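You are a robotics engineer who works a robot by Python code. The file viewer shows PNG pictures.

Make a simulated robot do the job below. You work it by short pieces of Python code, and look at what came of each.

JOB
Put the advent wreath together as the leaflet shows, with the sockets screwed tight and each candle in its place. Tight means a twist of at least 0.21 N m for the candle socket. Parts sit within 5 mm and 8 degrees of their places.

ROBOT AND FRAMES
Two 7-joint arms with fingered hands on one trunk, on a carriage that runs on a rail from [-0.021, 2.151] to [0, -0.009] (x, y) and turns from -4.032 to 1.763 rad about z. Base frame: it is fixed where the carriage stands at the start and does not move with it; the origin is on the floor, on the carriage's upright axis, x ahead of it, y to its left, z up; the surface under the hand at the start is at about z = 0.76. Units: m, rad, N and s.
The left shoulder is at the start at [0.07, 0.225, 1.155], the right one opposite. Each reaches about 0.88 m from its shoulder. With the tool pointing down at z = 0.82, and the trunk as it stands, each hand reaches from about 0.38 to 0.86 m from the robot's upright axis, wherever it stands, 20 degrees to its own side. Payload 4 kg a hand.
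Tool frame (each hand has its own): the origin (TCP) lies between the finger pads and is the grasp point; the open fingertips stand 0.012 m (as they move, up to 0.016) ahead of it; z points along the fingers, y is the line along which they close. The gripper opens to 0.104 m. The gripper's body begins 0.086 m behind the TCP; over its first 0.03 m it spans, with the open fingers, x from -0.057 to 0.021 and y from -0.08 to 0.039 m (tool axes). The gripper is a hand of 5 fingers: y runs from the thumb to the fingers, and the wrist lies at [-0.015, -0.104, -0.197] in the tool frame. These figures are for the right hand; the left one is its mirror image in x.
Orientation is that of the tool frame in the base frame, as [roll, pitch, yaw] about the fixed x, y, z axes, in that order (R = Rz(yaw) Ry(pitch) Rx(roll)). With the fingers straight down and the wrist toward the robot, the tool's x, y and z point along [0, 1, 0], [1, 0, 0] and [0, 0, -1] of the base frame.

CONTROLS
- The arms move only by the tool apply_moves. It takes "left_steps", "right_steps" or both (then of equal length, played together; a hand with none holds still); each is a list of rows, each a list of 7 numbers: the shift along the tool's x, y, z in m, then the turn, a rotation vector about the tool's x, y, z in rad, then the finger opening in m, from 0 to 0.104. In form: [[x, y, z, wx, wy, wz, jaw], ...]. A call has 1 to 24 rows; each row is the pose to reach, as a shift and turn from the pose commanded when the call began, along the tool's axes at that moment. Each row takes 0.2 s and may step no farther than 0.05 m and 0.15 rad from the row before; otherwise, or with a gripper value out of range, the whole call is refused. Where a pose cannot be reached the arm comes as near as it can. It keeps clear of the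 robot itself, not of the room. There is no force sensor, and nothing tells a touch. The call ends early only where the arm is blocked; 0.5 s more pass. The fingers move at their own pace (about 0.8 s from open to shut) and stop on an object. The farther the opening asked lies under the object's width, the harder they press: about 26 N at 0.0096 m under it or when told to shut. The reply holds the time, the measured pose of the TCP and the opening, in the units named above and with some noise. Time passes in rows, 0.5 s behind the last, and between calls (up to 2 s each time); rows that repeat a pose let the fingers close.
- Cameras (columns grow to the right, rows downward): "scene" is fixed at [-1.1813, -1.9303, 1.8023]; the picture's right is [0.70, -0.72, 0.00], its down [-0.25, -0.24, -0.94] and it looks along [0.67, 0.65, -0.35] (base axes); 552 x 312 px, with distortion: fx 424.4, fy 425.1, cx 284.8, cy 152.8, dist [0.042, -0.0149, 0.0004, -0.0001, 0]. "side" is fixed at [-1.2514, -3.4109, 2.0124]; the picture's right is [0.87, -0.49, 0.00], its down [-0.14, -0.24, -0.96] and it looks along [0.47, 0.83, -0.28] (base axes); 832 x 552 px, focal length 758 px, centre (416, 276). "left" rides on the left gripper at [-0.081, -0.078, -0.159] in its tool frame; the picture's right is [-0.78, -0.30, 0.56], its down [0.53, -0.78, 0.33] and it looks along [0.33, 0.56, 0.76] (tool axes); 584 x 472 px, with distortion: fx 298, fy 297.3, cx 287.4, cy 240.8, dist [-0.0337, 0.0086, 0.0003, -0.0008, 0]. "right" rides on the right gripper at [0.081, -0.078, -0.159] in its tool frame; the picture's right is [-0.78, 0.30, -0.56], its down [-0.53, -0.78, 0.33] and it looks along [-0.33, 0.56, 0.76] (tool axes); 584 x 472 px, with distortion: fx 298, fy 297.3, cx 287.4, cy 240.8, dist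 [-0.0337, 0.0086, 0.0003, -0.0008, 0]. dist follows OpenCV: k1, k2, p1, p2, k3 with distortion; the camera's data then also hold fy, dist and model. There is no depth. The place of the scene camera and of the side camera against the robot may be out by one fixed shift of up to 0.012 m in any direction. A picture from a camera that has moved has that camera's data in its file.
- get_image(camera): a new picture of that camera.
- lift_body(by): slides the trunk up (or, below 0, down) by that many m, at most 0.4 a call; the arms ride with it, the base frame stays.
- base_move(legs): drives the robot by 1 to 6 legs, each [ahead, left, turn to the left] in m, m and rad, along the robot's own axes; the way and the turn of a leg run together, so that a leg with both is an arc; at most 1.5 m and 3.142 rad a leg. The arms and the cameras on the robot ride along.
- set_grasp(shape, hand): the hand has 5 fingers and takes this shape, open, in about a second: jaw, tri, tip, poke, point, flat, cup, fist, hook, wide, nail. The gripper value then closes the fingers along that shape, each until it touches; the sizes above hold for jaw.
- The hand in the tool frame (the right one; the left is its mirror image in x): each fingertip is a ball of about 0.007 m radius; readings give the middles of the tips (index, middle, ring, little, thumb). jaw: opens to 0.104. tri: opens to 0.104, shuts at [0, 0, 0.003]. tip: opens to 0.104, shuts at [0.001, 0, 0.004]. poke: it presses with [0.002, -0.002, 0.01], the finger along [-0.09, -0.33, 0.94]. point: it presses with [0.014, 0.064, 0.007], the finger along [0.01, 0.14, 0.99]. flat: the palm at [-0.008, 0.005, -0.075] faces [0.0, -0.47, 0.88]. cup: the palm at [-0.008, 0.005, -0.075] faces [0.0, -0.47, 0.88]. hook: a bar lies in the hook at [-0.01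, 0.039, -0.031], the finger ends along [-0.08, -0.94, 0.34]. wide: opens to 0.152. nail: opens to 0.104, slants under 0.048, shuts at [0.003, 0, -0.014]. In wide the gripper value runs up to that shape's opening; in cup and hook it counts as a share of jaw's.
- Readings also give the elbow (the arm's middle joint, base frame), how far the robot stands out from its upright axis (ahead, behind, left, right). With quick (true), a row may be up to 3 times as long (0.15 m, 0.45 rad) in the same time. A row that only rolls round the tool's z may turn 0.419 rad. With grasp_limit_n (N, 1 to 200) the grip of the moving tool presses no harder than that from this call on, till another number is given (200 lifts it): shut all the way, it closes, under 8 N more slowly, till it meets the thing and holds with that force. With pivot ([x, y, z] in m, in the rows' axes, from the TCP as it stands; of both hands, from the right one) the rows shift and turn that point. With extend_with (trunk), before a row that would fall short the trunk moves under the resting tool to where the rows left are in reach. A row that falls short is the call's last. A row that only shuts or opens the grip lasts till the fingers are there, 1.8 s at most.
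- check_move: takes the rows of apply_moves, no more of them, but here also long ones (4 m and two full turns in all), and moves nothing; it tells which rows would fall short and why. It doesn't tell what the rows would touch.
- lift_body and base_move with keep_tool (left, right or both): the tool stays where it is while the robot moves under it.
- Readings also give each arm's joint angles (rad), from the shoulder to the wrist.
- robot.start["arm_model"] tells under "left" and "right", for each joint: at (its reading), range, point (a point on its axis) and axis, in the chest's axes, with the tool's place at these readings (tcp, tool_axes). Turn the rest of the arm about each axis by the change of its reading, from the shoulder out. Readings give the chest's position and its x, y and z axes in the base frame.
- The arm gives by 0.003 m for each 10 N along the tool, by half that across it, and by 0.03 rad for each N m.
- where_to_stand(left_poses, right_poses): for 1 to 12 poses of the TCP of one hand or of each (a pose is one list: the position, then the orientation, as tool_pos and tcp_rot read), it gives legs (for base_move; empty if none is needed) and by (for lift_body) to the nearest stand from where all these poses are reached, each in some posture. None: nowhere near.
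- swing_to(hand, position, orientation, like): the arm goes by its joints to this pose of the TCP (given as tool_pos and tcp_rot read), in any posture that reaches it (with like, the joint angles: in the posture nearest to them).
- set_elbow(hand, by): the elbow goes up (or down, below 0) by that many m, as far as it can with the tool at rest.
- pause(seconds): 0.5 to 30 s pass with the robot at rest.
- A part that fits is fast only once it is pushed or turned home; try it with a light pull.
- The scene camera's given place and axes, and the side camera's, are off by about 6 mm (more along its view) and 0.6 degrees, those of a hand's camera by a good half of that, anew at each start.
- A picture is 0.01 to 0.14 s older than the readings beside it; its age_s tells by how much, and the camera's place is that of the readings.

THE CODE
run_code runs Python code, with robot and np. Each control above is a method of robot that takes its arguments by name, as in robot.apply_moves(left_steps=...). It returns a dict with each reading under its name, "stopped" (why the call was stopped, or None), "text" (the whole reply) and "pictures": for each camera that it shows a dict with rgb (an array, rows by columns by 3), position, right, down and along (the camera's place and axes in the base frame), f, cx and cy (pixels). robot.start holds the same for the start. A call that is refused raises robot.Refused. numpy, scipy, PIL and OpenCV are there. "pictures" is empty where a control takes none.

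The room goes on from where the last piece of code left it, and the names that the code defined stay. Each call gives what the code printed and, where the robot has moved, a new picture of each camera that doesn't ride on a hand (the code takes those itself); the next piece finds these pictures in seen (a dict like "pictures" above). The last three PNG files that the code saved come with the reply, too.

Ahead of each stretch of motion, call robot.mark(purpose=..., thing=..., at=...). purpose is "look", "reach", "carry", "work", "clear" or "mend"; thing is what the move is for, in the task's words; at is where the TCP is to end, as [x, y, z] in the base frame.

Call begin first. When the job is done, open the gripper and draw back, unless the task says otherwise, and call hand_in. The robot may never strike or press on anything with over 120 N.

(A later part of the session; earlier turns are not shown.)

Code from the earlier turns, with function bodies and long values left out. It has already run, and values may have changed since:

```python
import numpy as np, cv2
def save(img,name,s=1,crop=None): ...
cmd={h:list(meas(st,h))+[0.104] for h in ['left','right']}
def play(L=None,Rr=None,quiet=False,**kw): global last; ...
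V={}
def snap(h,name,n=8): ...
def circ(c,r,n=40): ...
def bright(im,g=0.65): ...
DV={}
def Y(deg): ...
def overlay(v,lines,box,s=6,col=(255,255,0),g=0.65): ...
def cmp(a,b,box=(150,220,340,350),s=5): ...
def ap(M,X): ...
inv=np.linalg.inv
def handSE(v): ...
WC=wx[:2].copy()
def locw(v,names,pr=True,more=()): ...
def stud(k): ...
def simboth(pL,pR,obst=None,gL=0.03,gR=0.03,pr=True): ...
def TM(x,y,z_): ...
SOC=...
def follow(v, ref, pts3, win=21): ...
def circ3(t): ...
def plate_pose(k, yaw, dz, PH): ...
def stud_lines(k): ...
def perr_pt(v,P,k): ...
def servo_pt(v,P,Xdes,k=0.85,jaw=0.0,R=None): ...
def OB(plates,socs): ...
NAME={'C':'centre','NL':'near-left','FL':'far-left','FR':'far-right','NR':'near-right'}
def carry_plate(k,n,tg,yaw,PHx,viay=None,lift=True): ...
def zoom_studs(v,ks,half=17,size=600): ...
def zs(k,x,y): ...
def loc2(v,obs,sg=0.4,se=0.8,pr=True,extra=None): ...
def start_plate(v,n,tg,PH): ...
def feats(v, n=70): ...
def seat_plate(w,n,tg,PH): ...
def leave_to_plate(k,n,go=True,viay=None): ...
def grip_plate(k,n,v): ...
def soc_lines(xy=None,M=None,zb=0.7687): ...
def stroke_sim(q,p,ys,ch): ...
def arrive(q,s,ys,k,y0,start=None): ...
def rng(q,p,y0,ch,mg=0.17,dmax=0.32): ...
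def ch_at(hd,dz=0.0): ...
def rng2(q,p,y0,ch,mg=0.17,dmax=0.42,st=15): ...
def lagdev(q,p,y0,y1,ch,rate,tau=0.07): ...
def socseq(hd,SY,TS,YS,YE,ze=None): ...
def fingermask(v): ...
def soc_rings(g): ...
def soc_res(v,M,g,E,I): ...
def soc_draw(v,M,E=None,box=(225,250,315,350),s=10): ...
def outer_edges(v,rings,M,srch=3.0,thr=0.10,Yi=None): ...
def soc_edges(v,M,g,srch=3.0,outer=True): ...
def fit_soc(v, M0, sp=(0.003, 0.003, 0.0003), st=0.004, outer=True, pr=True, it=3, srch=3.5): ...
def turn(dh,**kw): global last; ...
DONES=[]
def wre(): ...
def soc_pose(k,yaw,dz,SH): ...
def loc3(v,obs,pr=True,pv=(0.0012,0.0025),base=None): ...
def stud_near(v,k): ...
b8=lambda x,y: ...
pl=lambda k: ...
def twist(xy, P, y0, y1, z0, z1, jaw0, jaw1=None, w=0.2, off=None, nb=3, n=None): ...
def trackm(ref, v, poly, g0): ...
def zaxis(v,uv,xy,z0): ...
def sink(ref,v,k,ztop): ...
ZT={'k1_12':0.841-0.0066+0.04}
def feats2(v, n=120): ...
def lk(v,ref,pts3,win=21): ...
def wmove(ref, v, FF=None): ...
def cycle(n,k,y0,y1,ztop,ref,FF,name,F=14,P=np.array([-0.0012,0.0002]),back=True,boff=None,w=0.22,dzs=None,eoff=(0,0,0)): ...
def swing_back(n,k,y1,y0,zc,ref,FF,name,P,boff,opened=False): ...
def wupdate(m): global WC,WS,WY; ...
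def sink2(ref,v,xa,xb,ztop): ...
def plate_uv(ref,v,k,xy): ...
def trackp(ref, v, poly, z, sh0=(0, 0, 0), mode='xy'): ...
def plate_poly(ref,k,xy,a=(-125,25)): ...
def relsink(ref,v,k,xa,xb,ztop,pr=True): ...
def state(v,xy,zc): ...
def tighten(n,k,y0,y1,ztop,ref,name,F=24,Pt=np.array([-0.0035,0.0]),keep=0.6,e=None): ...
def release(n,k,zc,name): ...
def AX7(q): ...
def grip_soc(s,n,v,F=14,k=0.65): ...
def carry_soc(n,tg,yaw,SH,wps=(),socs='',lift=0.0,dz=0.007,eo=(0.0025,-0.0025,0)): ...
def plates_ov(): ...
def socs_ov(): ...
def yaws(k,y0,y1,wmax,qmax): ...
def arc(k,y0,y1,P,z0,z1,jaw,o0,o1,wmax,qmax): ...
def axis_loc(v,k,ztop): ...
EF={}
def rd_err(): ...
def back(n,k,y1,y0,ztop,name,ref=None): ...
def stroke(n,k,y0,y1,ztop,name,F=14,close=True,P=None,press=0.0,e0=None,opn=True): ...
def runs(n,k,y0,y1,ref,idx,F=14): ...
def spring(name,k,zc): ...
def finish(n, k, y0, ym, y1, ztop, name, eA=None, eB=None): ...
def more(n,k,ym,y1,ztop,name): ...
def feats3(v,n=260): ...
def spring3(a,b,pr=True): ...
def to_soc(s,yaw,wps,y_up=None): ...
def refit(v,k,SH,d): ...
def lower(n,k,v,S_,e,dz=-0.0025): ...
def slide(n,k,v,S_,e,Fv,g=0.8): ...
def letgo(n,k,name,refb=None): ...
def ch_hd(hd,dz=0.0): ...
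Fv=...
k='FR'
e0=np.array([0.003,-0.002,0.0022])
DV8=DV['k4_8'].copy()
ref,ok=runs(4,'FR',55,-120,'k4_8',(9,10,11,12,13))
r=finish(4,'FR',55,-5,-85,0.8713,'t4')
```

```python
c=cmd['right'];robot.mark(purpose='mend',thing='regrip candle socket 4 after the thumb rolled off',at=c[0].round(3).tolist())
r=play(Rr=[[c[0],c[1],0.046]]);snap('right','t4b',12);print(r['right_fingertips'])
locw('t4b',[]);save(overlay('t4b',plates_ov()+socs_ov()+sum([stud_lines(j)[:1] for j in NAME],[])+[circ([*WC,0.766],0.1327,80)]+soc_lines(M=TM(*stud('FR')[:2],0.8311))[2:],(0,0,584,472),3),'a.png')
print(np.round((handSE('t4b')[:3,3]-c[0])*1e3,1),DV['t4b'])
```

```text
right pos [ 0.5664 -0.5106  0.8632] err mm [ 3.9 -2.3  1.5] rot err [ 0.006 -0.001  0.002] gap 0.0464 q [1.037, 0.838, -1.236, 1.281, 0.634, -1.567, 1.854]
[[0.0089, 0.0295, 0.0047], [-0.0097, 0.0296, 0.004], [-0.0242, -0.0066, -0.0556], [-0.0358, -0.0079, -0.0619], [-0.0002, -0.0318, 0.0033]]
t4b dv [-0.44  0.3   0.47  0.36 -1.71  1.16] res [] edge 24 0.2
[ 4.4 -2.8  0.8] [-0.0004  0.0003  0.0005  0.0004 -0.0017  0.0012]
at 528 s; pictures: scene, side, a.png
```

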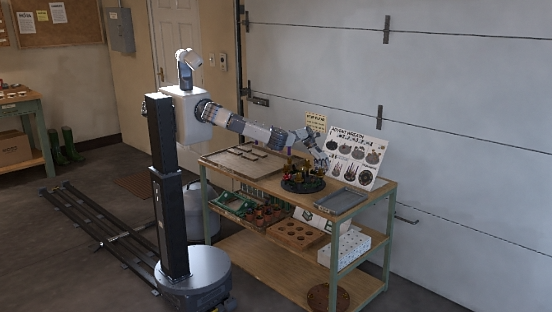

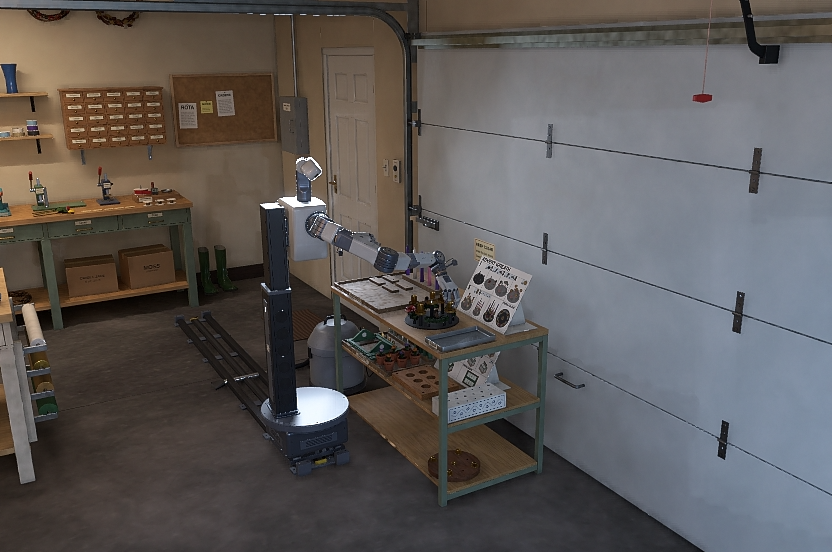

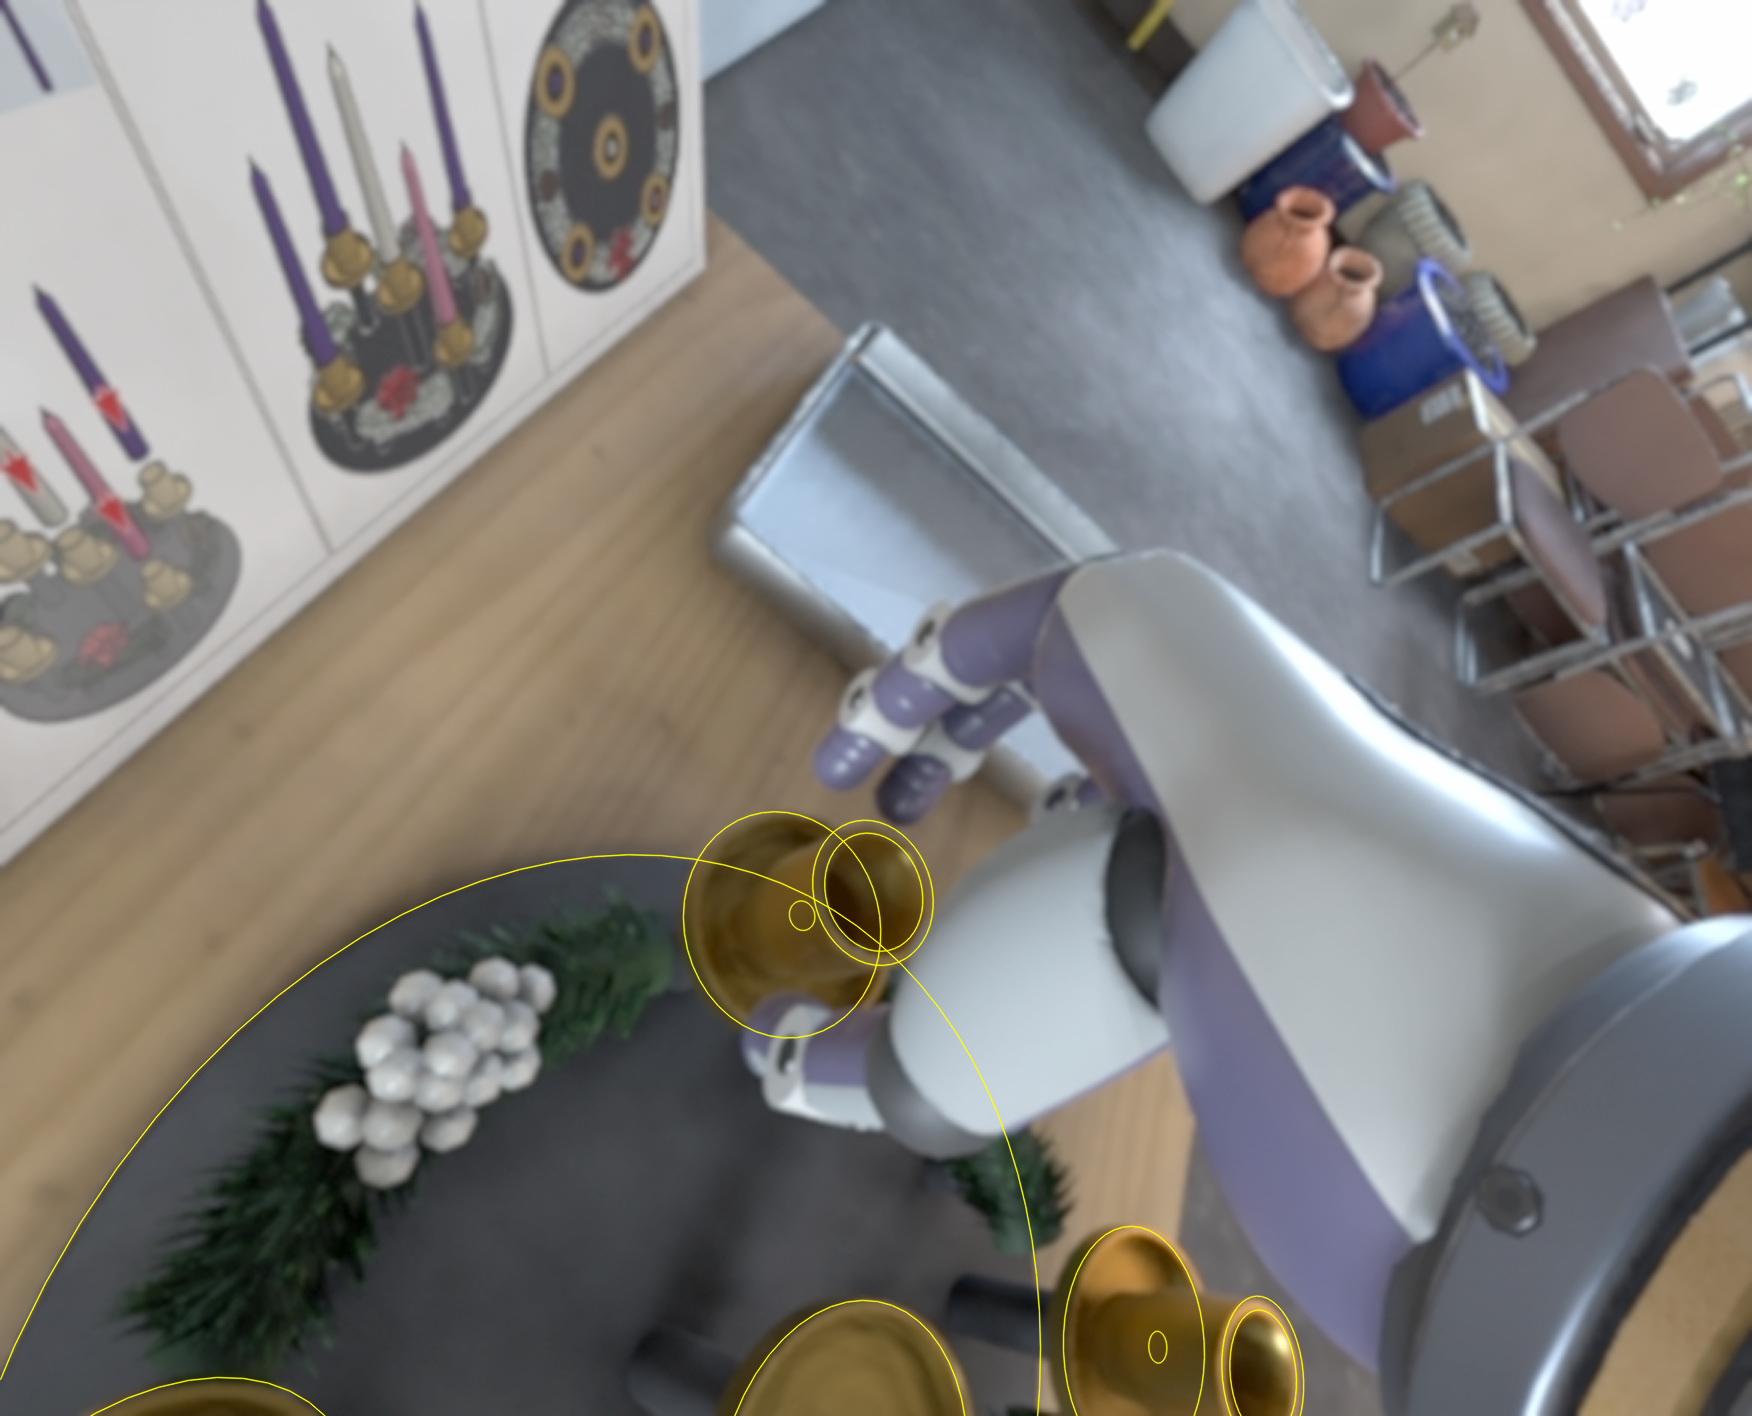

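```python
k='FR';EF[k,-85]=np.array([0.004,-0.0026,0.0012])
back(4,k,-85,55,0.8709,'k4_14',ref='k4_13')
relsink('k4_13','k4_14',k,stud(k),stud(k),0.871);sink('k4_13','k4_14',k,0.871);relsink('k4_12','k4_14',k,stud(k),stud(k),0.872);sink('k4_12','k4_14',k,0.872);sink('k4_8','k4_14',k,0.8744);sink('k4_8','k4_13',k,0.8744);wmove('k4_13','k4_14')
```

```text
right pos [ 0.5612 -0.5086  0.8622] err mm [ 3.  -1.1  1.5] rot err [ 0.008 -0.003  0.   ] gap 0.0439 q [1.033, 0.923, -1.127, 0.812, 2.002, -1.183, -1.412]
k4_14 n 94 d [ 1.18 -1.27 -0.79  1.7  -2.46  0.3 ] med res 0.13
axis in hand [-2.11 -0.32 -0.93] err [ 3.7 -2.   2.1] elbow [0.2172, -0.5074, 1.1284]
rel k4_13->k4_14 dz -0.06 mm plate shift [-0.4  -0.35] rim shift [-0.44 -0.36] off-line [0. 0.] res 0.8 1.1
sink k4_13->k4_14 dz -0.59 mm off-line px [-0.19 -0.54] res 0.8 scale 0.022
rel k4_12->k4_14 dz -0.97 mm plate shift [-0.28 -0.36] rim shift [-0.98 -0.6 ] off-line [-0.07 -0.2 ] res 0.7 1.2
sink k4_12->k4_14 dz -1.44 mm off-line px [-0.25 -0.69] res 0.7 scale 0.007
sink k4_8->k4_14 dz -4.08 mm off-line px [-0.07 -0.19] res 1.2 scale 0.002
sink k4_8->k4_13 dz -3.45 mm off-line px [0.15 0.43] res 1.3 scale -0.023
wreath moved k4_13->k4_14 [-0.4  -0.22] mm -0.16 deg n 40 50
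at 530 s; pictures: scene, side
```

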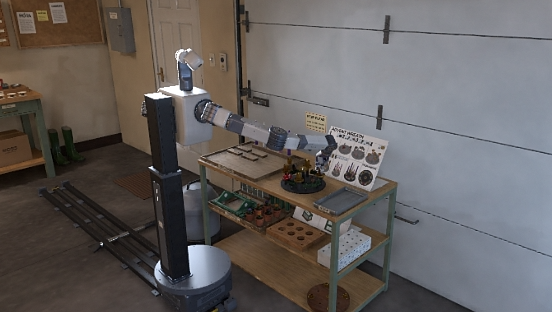

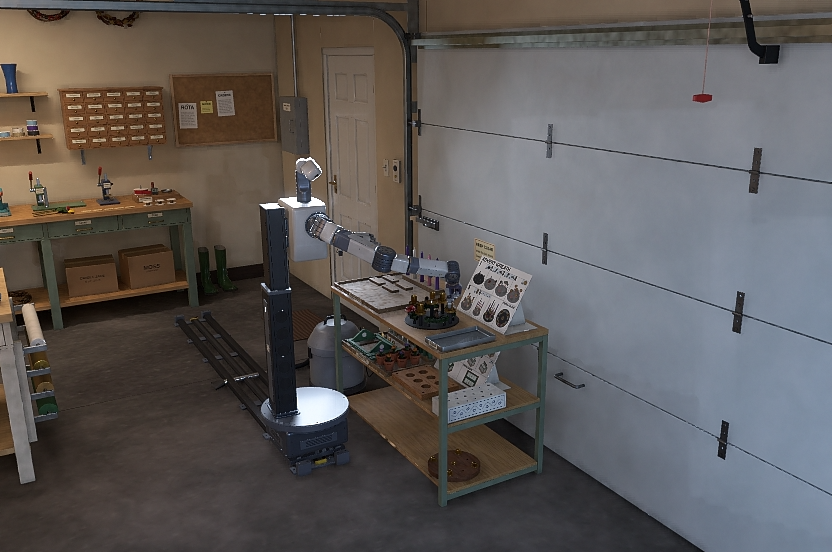

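```python
wupdate(np.array([-0.0003,-0.0002,np.radians(-0.1)]))
EF[k,10]=np.array([0.0037,-0.0022,0.0018]);PS=np.array([-0.0018,0.0])
r=stroke(4,k,55,10,0.8710,'u4m',opn=False)
save(np.hstack([overlay(v_,[],(205,240,325,360),5) for v_ in ('k4_14','t4ma','u4ma')]),'a.png')
```

```text
WC [ 0.5149 -0.4211] WY -0.2949707994756962
right pos [ 0.5633 -0.5123  0.8623] err mm [ 4.4 -5.1  0.5] rot err [-0.002 -0.006  0.009] gap 0.0196 q [0.983, 1.147, -1.264, 1.314, 1.517, -0.641, -0.194]
rows 5 tips [[9.7, 15.9, 3.8], [-9.4, 16.0, 3.1], [-7.6, -18.1, 1.8]]
at 533 s; pictures: scene, side, a.png
```

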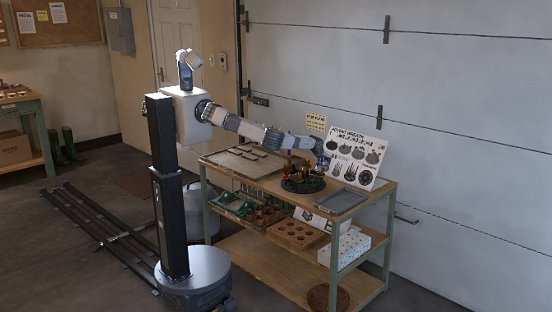

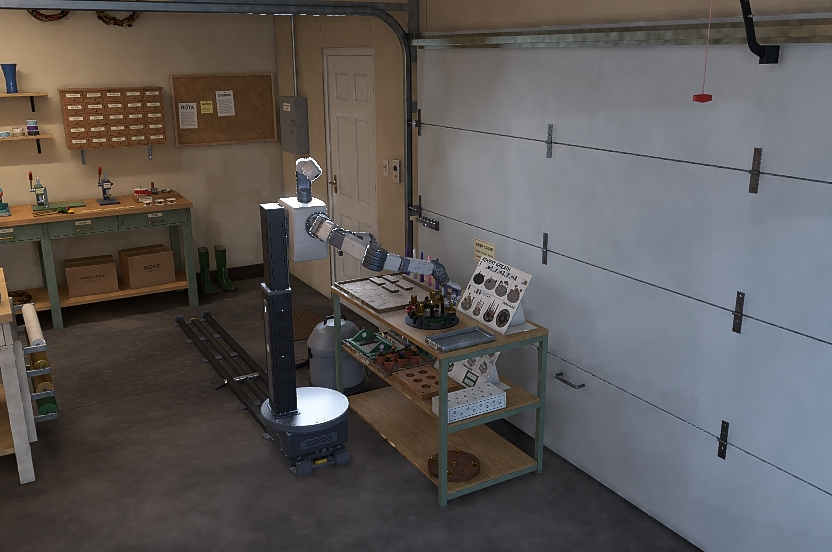

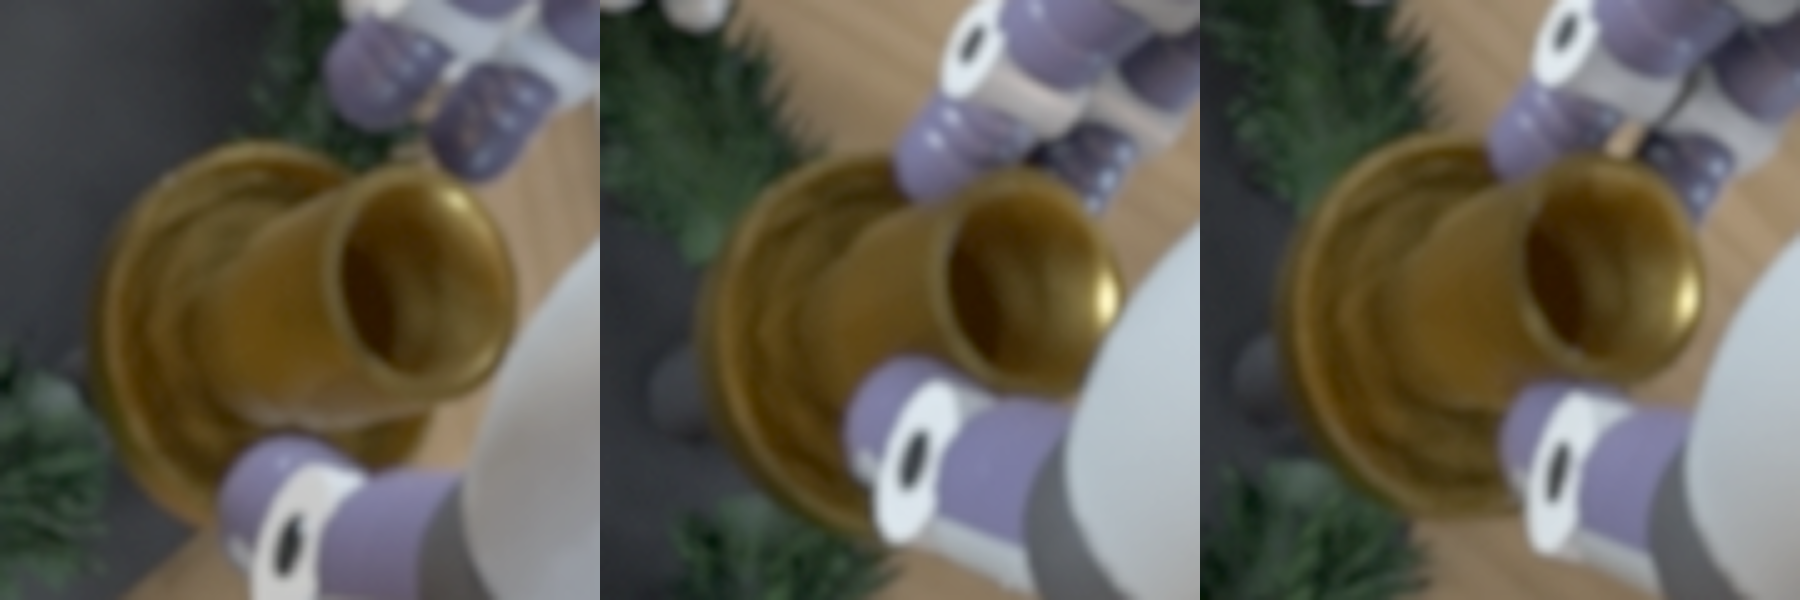

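```python
def retwist(n,k,y0,y1,zt,name,prev):
    c=cmd['right'];zc=zt-0.0072;xy=stud(k)[:2];Pt=np.array([-0.003,0.0])
    robot.mark(purpose='work',thing='tighten candle socket %d'%n,at=np.r_[xy,zc].round(3).tolist())
    r=play(Rr=[[c[0],c[1],0.042]]);snap('right',prev+'b',12);w,d=spring3(prev+'a',prev+'b')
    im=axis_loc(prev+'b',k,zt);save(im,'b.png');e=handSE(prev+'b')[:3,3]-c[0];print('axis',np.round(ap(inv(handSE(prev+'b')),np.r_[xy,zc])*1e3,2),'free err',np.round(e*1e3,1))
    p0=np.r_[xy,zc]-c[1]@np.r_[Pt,0]-e;pre=[[p0,c[1],0.036],[p0,c[1],0.0]] if np.linalg.norm(p0-c[0])>0.0012 else [[c[0],c[1],0.0]]
    cmd['right']=pre[-1]
    try: tw=arc(k,y0,y1,Pt,zc,zc,0.0,-e,-e,0.15,0.35)
    finally: cmd['right']=c
    r=play(Rr=pre+tw,grasp_limit_n=200);snap('right',name+'a',10);print(np.round(np.array(r['right_fingertips'])[[0,1,4]]*1e3,1).tolist())
    save(np.hstack([overlay(v_,[],(205,240,325,360),5) for v_ in (prev+'a',prev+'b',name+'a')]),'a.png');return r
r=retwist(4,'FR',10,-24,0.8709,'u4','u4m')
```

```text
right pos [ 0.563  -0.5091  0.8638] err mm [ 4.1 -1.9  2. ] rot err [-0.002 -0.003  0.007] gap 0.0423 q [0.984, 1.145, -1.265, 1.319, 1.51, -0.644, -0.18]
u4ma n 161 rot [2.  0.4 2.9] shift [ 2.26  0.2  -1.13] sd rot [0.22 0.15 0.09] med px 0.03
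u4ma n 189 rot [0.5 1.  1.8] shift [ 2.11  0.17 -0.86] sd rot [0.24 0.11 0.09] med px 0.07
   readings rot [ 3. -0.  2.] shift [ 3.2  0.3 -1.5]
u4mb camera shift [0.4  0.06 0.  ] n 15 21
axis [-2.23  0.22  0.64] free err [ 3.4 -1.8  2.5]
right pos [ 0.5648 -0.505   0.8631] err mm [4.  1.6 1.9] rot err [ 0.003 -0.006  0.011] gap 0.0173 q [0.99, 1.124, -1.299, 1.487, 0.813, -0.831, 0.948]
[[8.7, 11.1, 3.3], [-9.2, 18.1, 3.8], [-4.0, -19.0, 2.2]]
at 536 s; pictures: scene, side, b.png, a.png
```

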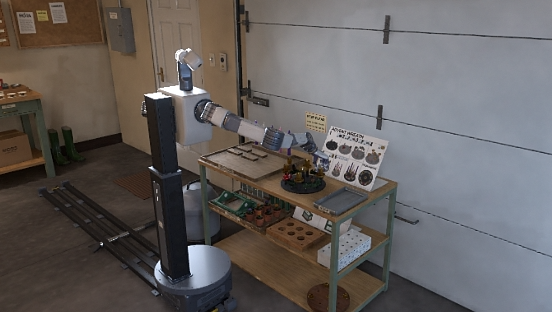

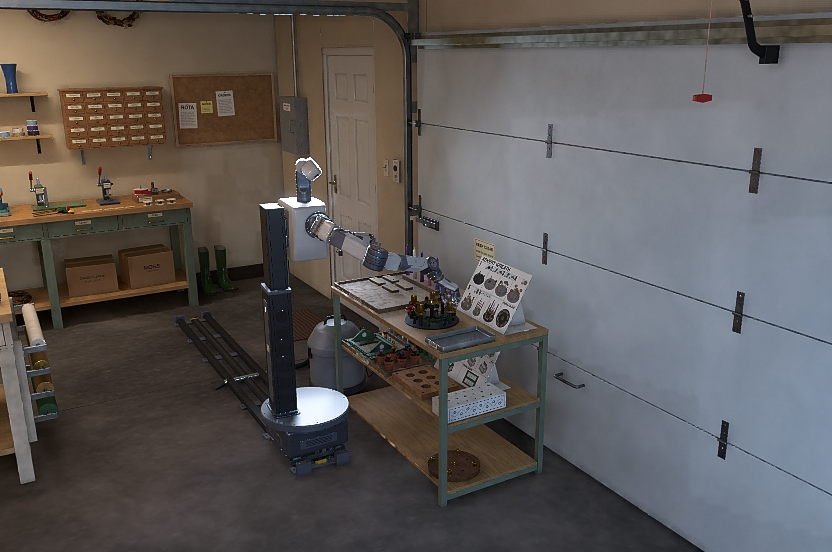

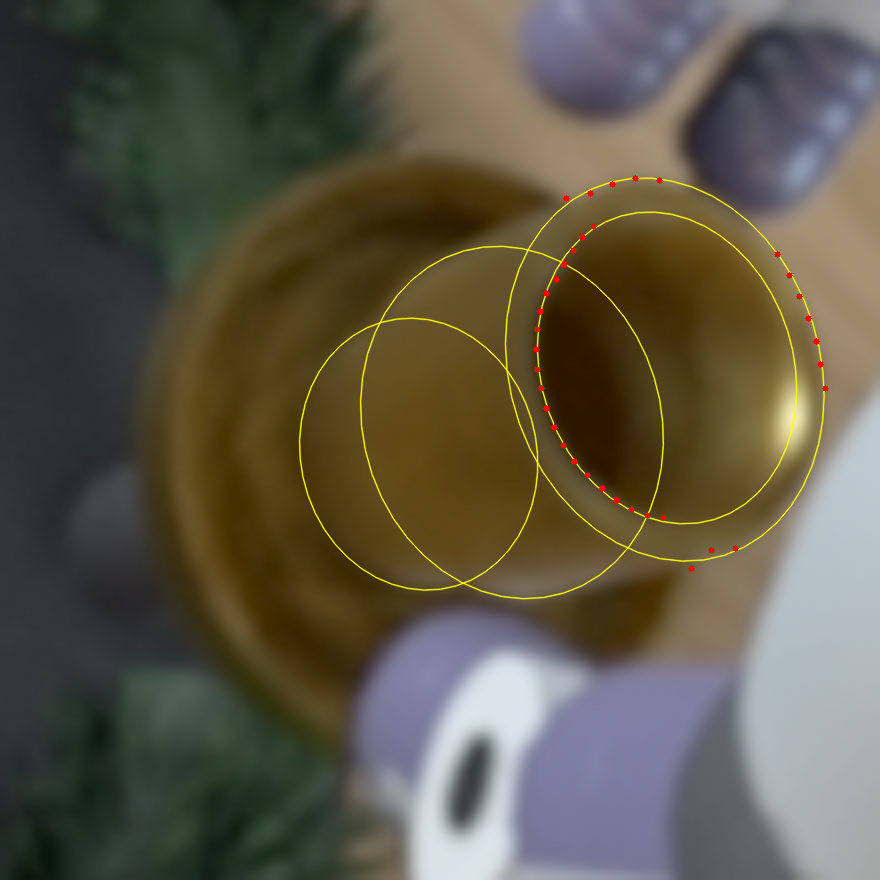

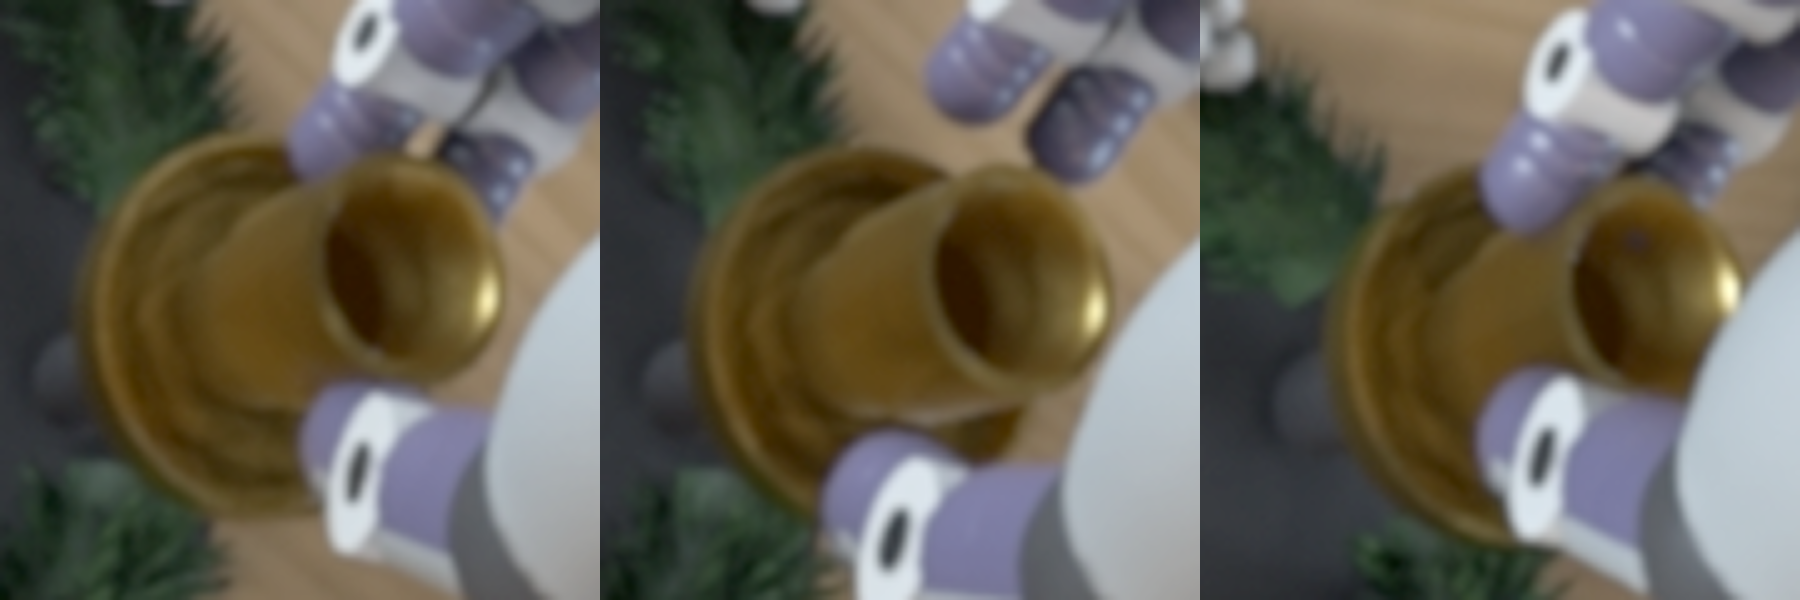

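```python
import inspect
w=letgo(4,'FR','u4')
print(cmd['right'], PS, {k:np.round(v*1e3,1) for k,v in EF.items() if k[0]=='FR'})
```

```text
right pos [ 0.5644 -0.5078  0.8632] err mm [ 3.6 -1.2  2. ] rot err [ 0.001 -0.005  0.001] gap 0.0464 q [0.991, 1.126, -1.297, 1.482, 0.815, -0.838, 0.948]
u4a n 131 rot [ 1.7 -2.5 10.3] shift [-4.37  1.38 -0.05] sd rot [0.35 0.17 0.14] med px 0.07
u4a n 149 rot [ 2.7 -3.8 11.4] shift [-4.19  1.35 -0.31] sd rot [0.28 0.14 0.13] med px 0.09
   readings rot [-0. -2. 10.] shift [-2.7  0.7 -0.1]
twist about 0.38 N m dq [ 1.  2.  2. -5.  2. -7.  0.]
[array([ 0.5608, -0.5066,  0.8612]), array([[ 0.4067,  0.9135,  0.    ],
       [ 0.9135, -0.4067,  0.    ],
       [ 0.    ,  0.    , -1.    ]]), 0.046] [-0.0018  0.    ] {('FR', 55): array([ 3.7, -2. ,  2.1]), ('FR', -120): array([ 3.4, -2.5,  1.9]), ('FR', -5): array([ 3.3, -2.2,  2.6]), ('FR', -85): array([ 4. , -2.6,  1.2]), ('FR', 10): array([ 3.7, -2.2,  1.8])}
at 538 s; pictures: scene, side, c.png
```

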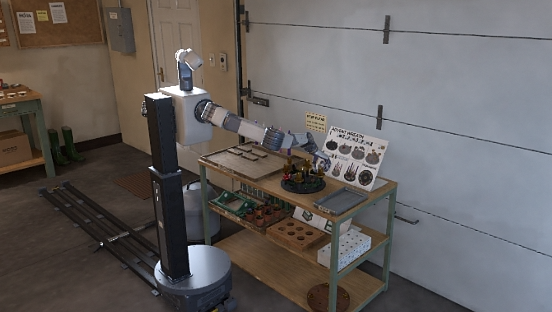

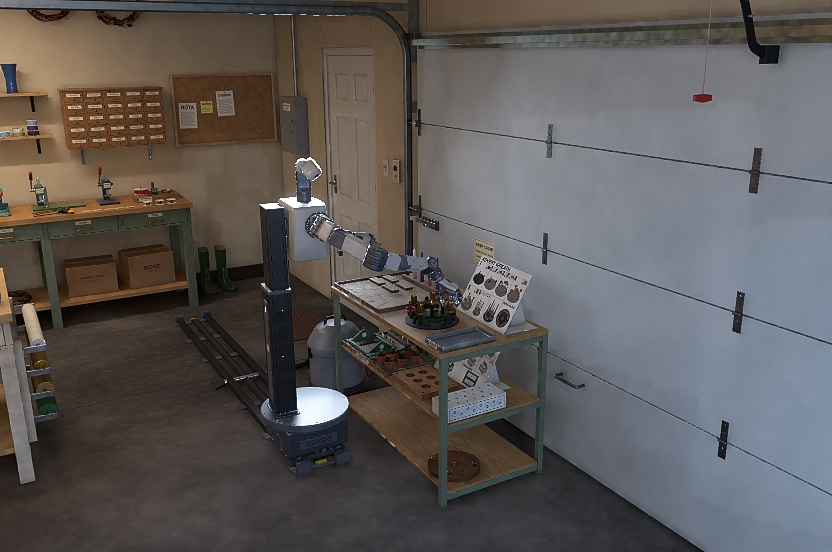

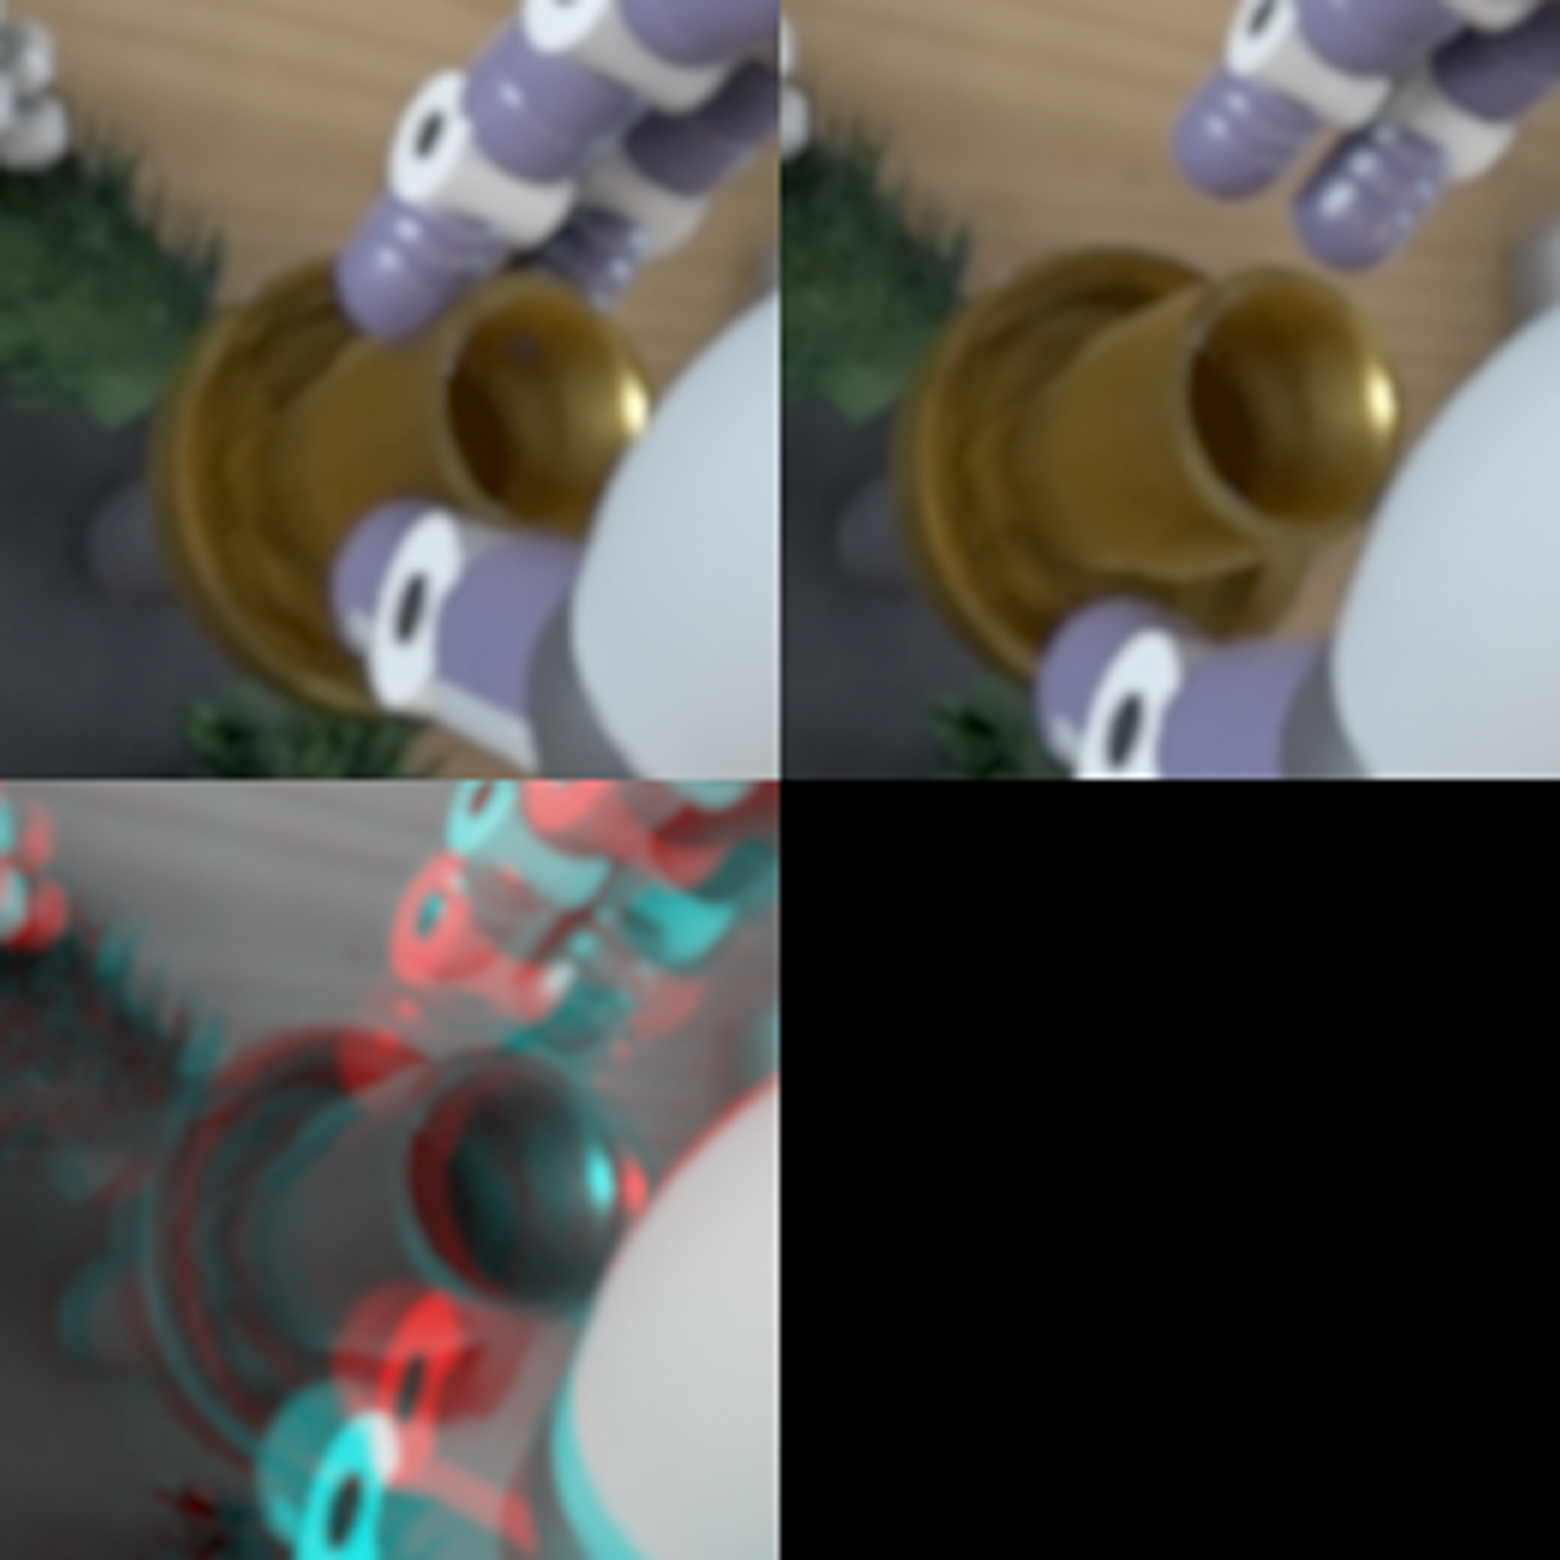

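```python
DONES.append('FR')
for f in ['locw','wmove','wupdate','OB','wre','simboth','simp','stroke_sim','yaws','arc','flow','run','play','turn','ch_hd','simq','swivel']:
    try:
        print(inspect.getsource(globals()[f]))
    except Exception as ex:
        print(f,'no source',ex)
```

```text
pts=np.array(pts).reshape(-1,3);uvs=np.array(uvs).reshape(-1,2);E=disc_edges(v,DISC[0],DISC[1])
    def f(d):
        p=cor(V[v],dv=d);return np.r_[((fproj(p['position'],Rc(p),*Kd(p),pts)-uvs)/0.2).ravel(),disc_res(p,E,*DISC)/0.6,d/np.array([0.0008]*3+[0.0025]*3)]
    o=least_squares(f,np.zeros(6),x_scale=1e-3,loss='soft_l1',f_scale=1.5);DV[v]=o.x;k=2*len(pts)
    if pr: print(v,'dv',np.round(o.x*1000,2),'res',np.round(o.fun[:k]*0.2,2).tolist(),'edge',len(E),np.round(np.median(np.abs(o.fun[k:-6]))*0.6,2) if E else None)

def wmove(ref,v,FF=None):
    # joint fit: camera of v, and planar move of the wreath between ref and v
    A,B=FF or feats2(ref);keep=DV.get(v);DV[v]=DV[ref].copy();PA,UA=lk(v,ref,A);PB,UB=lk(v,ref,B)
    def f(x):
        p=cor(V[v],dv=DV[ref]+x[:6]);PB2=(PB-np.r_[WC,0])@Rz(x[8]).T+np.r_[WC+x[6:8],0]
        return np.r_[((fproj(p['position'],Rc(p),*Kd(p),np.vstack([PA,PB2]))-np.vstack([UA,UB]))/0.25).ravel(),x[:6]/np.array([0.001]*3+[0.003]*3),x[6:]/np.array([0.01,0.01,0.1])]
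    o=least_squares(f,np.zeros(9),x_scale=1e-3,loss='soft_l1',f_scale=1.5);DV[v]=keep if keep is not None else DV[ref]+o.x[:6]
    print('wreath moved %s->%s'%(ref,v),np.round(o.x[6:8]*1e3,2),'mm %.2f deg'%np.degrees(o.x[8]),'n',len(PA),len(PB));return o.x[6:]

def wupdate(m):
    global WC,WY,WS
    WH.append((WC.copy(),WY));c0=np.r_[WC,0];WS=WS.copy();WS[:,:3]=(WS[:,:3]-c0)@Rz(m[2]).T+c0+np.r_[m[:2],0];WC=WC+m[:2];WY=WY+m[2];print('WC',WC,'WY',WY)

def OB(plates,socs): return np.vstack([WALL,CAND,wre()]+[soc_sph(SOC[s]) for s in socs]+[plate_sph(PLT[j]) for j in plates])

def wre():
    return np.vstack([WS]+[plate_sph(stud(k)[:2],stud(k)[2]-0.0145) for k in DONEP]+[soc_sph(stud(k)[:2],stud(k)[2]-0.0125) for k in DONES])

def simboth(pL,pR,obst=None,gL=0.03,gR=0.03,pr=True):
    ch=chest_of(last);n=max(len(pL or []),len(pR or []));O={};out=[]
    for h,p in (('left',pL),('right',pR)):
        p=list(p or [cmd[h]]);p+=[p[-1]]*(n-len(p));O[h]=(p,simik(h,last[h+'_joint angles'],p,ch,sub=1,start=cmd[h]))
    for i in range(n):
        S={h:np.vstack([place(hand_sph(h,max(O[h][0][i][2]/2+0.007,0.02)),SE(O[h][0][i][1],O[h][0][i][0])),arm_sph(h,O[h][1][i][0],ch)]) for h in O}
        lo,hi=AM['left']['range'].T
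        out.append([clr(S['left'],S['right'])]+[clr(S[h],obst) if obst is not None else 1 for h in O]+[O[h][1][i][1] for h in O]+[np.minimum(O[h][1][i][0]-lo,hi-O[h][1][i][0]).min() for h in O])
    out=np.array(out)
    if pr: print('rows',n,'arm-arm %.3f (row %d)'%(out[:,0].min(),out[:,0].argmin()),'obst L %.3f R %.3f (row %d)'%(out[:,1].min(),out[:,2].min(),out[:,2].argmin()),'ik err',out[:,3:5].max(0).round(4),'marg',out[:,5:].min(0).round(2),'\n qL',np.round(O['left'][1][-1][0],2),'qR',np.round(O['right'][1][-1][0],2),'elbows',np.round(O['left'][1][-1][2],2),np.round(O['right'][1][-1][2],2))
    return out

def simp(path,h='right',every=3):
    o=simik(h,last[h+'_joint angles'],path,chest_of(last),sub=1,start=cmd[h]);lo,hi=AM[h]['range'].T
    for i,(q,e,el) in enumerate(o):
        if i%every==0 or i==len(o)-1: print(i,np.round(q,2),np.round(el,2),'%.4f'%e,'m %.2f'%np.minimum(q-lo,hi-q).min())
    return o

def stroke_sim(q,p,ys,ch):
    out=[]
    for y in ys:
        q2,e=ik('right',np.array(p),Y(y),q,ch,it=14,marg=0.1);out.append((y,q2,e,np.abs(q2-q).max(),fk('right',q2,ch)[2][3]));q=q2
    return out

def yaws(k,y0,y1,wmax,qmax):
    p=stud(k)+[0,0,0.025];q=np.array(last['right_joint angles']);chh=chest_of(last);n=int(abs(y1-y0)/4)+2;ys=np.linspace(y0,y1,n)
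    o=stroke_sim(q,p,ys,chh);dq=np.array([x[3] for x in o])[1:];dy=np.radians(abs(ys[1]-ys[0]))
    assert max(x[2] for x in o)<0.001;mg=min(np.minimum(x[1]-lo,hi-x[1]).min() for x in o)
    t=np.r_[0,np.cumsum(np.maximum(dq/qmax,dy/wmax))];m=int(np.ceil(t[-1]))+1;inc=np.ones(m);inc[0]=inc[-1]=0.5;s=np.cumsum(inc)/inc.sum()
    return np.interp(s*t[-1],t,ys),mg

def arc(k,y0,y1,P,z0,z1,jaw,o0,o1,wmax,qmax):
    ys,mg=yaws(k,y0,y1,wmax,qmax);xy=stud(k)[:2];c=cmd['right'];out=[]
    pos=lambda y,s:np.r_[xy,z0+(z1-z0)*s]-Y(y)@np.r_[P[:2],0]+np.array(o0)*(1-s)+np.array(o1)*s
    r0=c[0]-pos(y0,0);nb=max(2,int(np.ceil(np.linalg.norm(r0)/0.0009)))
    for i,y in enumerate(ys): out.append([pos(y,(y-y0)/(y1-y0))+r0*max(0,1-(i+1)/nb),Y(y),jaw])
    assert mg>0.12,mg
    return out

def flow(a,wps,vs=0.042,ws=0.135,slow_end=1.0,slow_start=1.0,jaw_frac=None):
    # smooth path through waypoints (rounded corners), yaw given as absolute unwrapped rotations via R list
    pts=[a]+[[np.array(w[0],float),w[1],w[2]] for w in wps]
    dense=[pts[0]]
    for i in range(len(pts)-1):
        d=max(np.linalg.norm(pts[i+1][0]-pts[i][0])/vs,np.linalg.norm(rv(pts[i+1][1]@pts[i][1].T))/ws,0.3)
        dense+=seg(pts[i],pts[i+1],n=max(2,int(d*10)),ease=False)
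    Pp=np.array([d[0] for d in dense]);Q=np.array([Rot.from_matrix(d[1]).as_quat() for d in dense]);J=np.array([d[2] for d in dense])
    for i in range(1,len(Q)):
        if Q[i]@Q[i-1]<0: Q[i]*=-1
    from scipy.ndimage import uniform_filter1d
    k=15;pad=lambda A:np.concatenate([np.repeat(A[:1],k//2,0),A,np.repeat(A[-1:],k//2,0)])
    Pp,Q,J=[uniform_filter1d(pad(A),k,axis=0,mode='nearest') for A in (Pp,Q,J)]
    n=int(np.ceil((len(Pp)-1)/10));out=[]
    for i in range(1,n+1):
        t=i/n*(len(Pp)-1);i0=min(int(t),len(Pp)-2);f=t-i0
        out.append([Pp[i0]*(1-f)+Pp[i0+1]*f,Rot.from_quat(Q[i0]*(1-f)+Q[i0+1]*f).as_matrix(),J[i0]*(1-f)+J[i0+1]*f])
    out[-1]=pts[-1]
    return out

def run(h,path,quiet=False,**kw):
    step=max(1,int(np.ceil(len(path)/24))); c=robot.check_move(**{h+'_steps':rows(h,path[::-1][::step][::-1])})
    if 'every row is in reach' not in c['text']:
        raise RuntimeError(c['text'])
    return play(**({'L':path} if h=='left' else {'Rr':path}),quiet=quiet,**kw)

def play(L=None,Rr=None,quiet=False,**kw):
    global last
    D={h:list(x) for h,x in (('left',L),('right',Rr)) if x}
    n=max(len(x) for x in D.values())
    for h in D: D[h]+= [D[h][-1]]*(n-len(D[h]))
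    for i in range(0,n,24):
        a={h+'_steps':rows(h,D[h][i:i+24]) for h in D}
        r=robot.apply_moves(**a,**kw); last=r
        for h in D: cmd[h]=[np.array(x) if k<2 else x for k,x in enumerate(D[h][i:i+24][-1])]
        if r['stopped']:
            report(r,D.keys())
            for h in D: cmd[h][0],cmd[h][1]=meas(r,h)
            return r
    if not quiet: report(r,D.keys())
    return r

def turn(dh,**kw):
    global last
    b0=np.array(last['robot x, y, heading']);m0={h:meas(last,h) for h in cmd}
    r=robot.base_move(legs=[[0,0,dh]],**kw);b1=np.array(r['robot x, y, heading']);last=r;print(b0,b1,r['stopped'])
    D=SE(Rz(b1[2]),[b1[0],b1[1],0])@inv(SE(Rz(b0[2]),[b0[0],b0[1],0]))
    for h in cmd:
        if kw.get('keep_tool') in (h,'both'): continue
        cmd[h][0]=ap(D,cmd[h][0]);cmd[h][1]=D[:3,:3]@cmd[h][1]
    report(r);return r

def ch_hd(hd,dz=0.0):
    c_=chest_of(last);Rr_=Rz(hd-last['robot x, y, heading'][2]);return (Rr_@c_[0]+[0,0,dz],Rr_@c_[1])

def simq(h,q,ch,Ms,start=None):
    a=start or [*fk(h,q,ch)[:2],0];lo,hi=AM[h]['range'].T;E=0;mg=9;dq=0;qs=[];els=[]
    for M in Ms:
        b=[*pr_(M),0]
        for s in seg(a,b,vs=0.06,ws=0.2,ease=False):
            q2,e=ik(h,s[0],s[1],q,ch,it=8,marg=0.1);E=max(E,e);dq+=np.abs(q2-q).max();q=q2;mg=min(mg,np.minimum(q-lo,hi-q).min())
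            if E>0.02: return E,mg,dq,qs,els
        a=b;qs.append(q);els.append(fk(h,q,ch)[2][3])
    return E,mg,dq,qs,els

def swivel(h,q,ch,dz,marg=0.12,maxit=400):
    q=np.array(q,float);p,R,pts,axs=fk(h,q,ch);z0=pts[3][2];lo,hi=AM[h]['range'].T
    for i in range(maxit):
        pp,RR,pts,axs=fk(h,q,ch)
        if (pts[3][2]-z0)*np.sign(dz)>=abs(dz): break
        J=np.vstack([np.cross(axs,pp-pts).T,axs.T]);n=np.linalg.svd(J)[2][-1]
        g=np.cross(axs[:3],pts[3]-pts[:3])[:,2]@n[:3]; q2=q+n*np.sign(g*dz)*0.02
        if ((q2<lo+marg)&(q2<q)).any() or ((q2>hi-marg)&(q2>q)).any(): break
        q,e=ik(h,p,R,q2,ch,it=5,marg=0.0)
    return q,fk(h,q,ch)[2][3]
at 538 s; pictures: none, as the robot has not moved
```

```python
v='u4b';locw(v,[])
save(overlay(v,plates_ov()+socs_ov()+sum([stud_lines(j) for j in ['C']],[])+[circ([*WC,0.766],0.1327,80)],(0,0,584,472),2),'a.png')
print(SOC,[ (k,np.round(stud(k),4)) for k in NAME])
for yaw in (10,20,30,40):
    pR=to_soc('E',yaw,[[[0.575,-0.45,0.935],Y(-18),0.046],[[0.62,-0.30,0.93],Y(yaw-8),0.046]])
    o=simboth(None,pR,OB([],'E'));print(np.round(o[:,2],3))
```

```text
u4b dv [-0.45  0.59  0.43 -0.71 -0.44 -0.24] res [] edge 8 0.47
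{'A': array([0.5041, 0.0985]), 'B': array([0.4829, 0.0322]), 'C': array([ 0.4365, -0.1067]), 'D': array([ 0.6565, -0.1079]), 'E': array([ 0.6718, -0.1636])} [('C', array([ 0.5149, -0.4211,  0.863 ])), ('NL', array([ 0.4668, -0.3311,  0.841 ])), ('FL', array([ 0.6049, -0.3731,  0.841 ])), ('FR', array([ 0.5629, -0.5112,  0.841 ])), ('NR', array([ 0.4248, -0.4692,  0.841 ]))]
rows 14 arm-arm 0.340 (row 4) obst L 0.128 R 0.005 (row 0) ik err [0.0001 0.0002] marg [0.48 0.84] 
 qL [-0.22  1.21 -0.17  2.04 -0.17 -0.35 -0.04] qR [ 1.09  0.44 -1.39  1.24  0.76 -0.87  0.71] elbows [0.11 0.53 1.11] [ 0.32 -0.38  1.09]
[0.005 0.009 0.016 0.04  0.062 0.057 0.052 0.063 0.08  0.088 0.076 0.05  0.03  0.02 ]
rows 14 arm-arm 0.340 (row 4) obst L 0.128 R 0.005 (row 0) ik err [0.0001 0.0002] marg [0.48 0.85] 
 qL [-0.22  1.21 -0.17  2.04 -0.17 -0.35 -0.04] qR [ 1.1   0.45 -1.39  1.21  0.92 -0.78  0.43] elbows [0.11 0.53 1.11] [ 0.32 -0.39  1.09]
[0.005 0.009 0.016 0.041 0.062 0.057 0.053 0.061 0.075 0.086 0.075 0.05  0.03  0.02 ]
rows 15 arm-arm 0.340 (row 8) obst L 0.128 R 0.005 (row 0) ik err [0.0001 0.0002] marg [0.48 0.85] 
 qL [-0.22  1.21 -0.17  2.04 -0.17 -0.35 -0.04] qR [ 1.11  0.45 -1.38  1.15  1.13 -0.74  0.11] elbows [0.11 0.53 1.11] [ 0.32 -0.39  1.1 ]
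[0.005 0.009 0.017 0.043 0.063 0.06  0.052 0.055 0.06  0.07  0.083 0.076 0.05  0.031 0.02 ]
rows 17 arm-arm 0.340 (row 4) obst L 0.128 R 0.005 (row 0) ik err [0.0001 0.0002] marg [0.48 0.84] 
 qL [-0.22  1.21 -0.17  2.04 -0.17 -0.35 -0.04] qR [ 1.11  0.44 -1.36  1.08  1.35 -0.74 -0.24] elbows [0.11 0.53 1.11] [ 0.32 -0.38  1.1 ]
[0.005 0.009 0.016 0.04  0.062 0.065 0.054 0.051 0.054 0.056 0.061 0.07  0.085 0.07  0.047 0.03  0.02 ]
at 538 s; pictures: a.png
```

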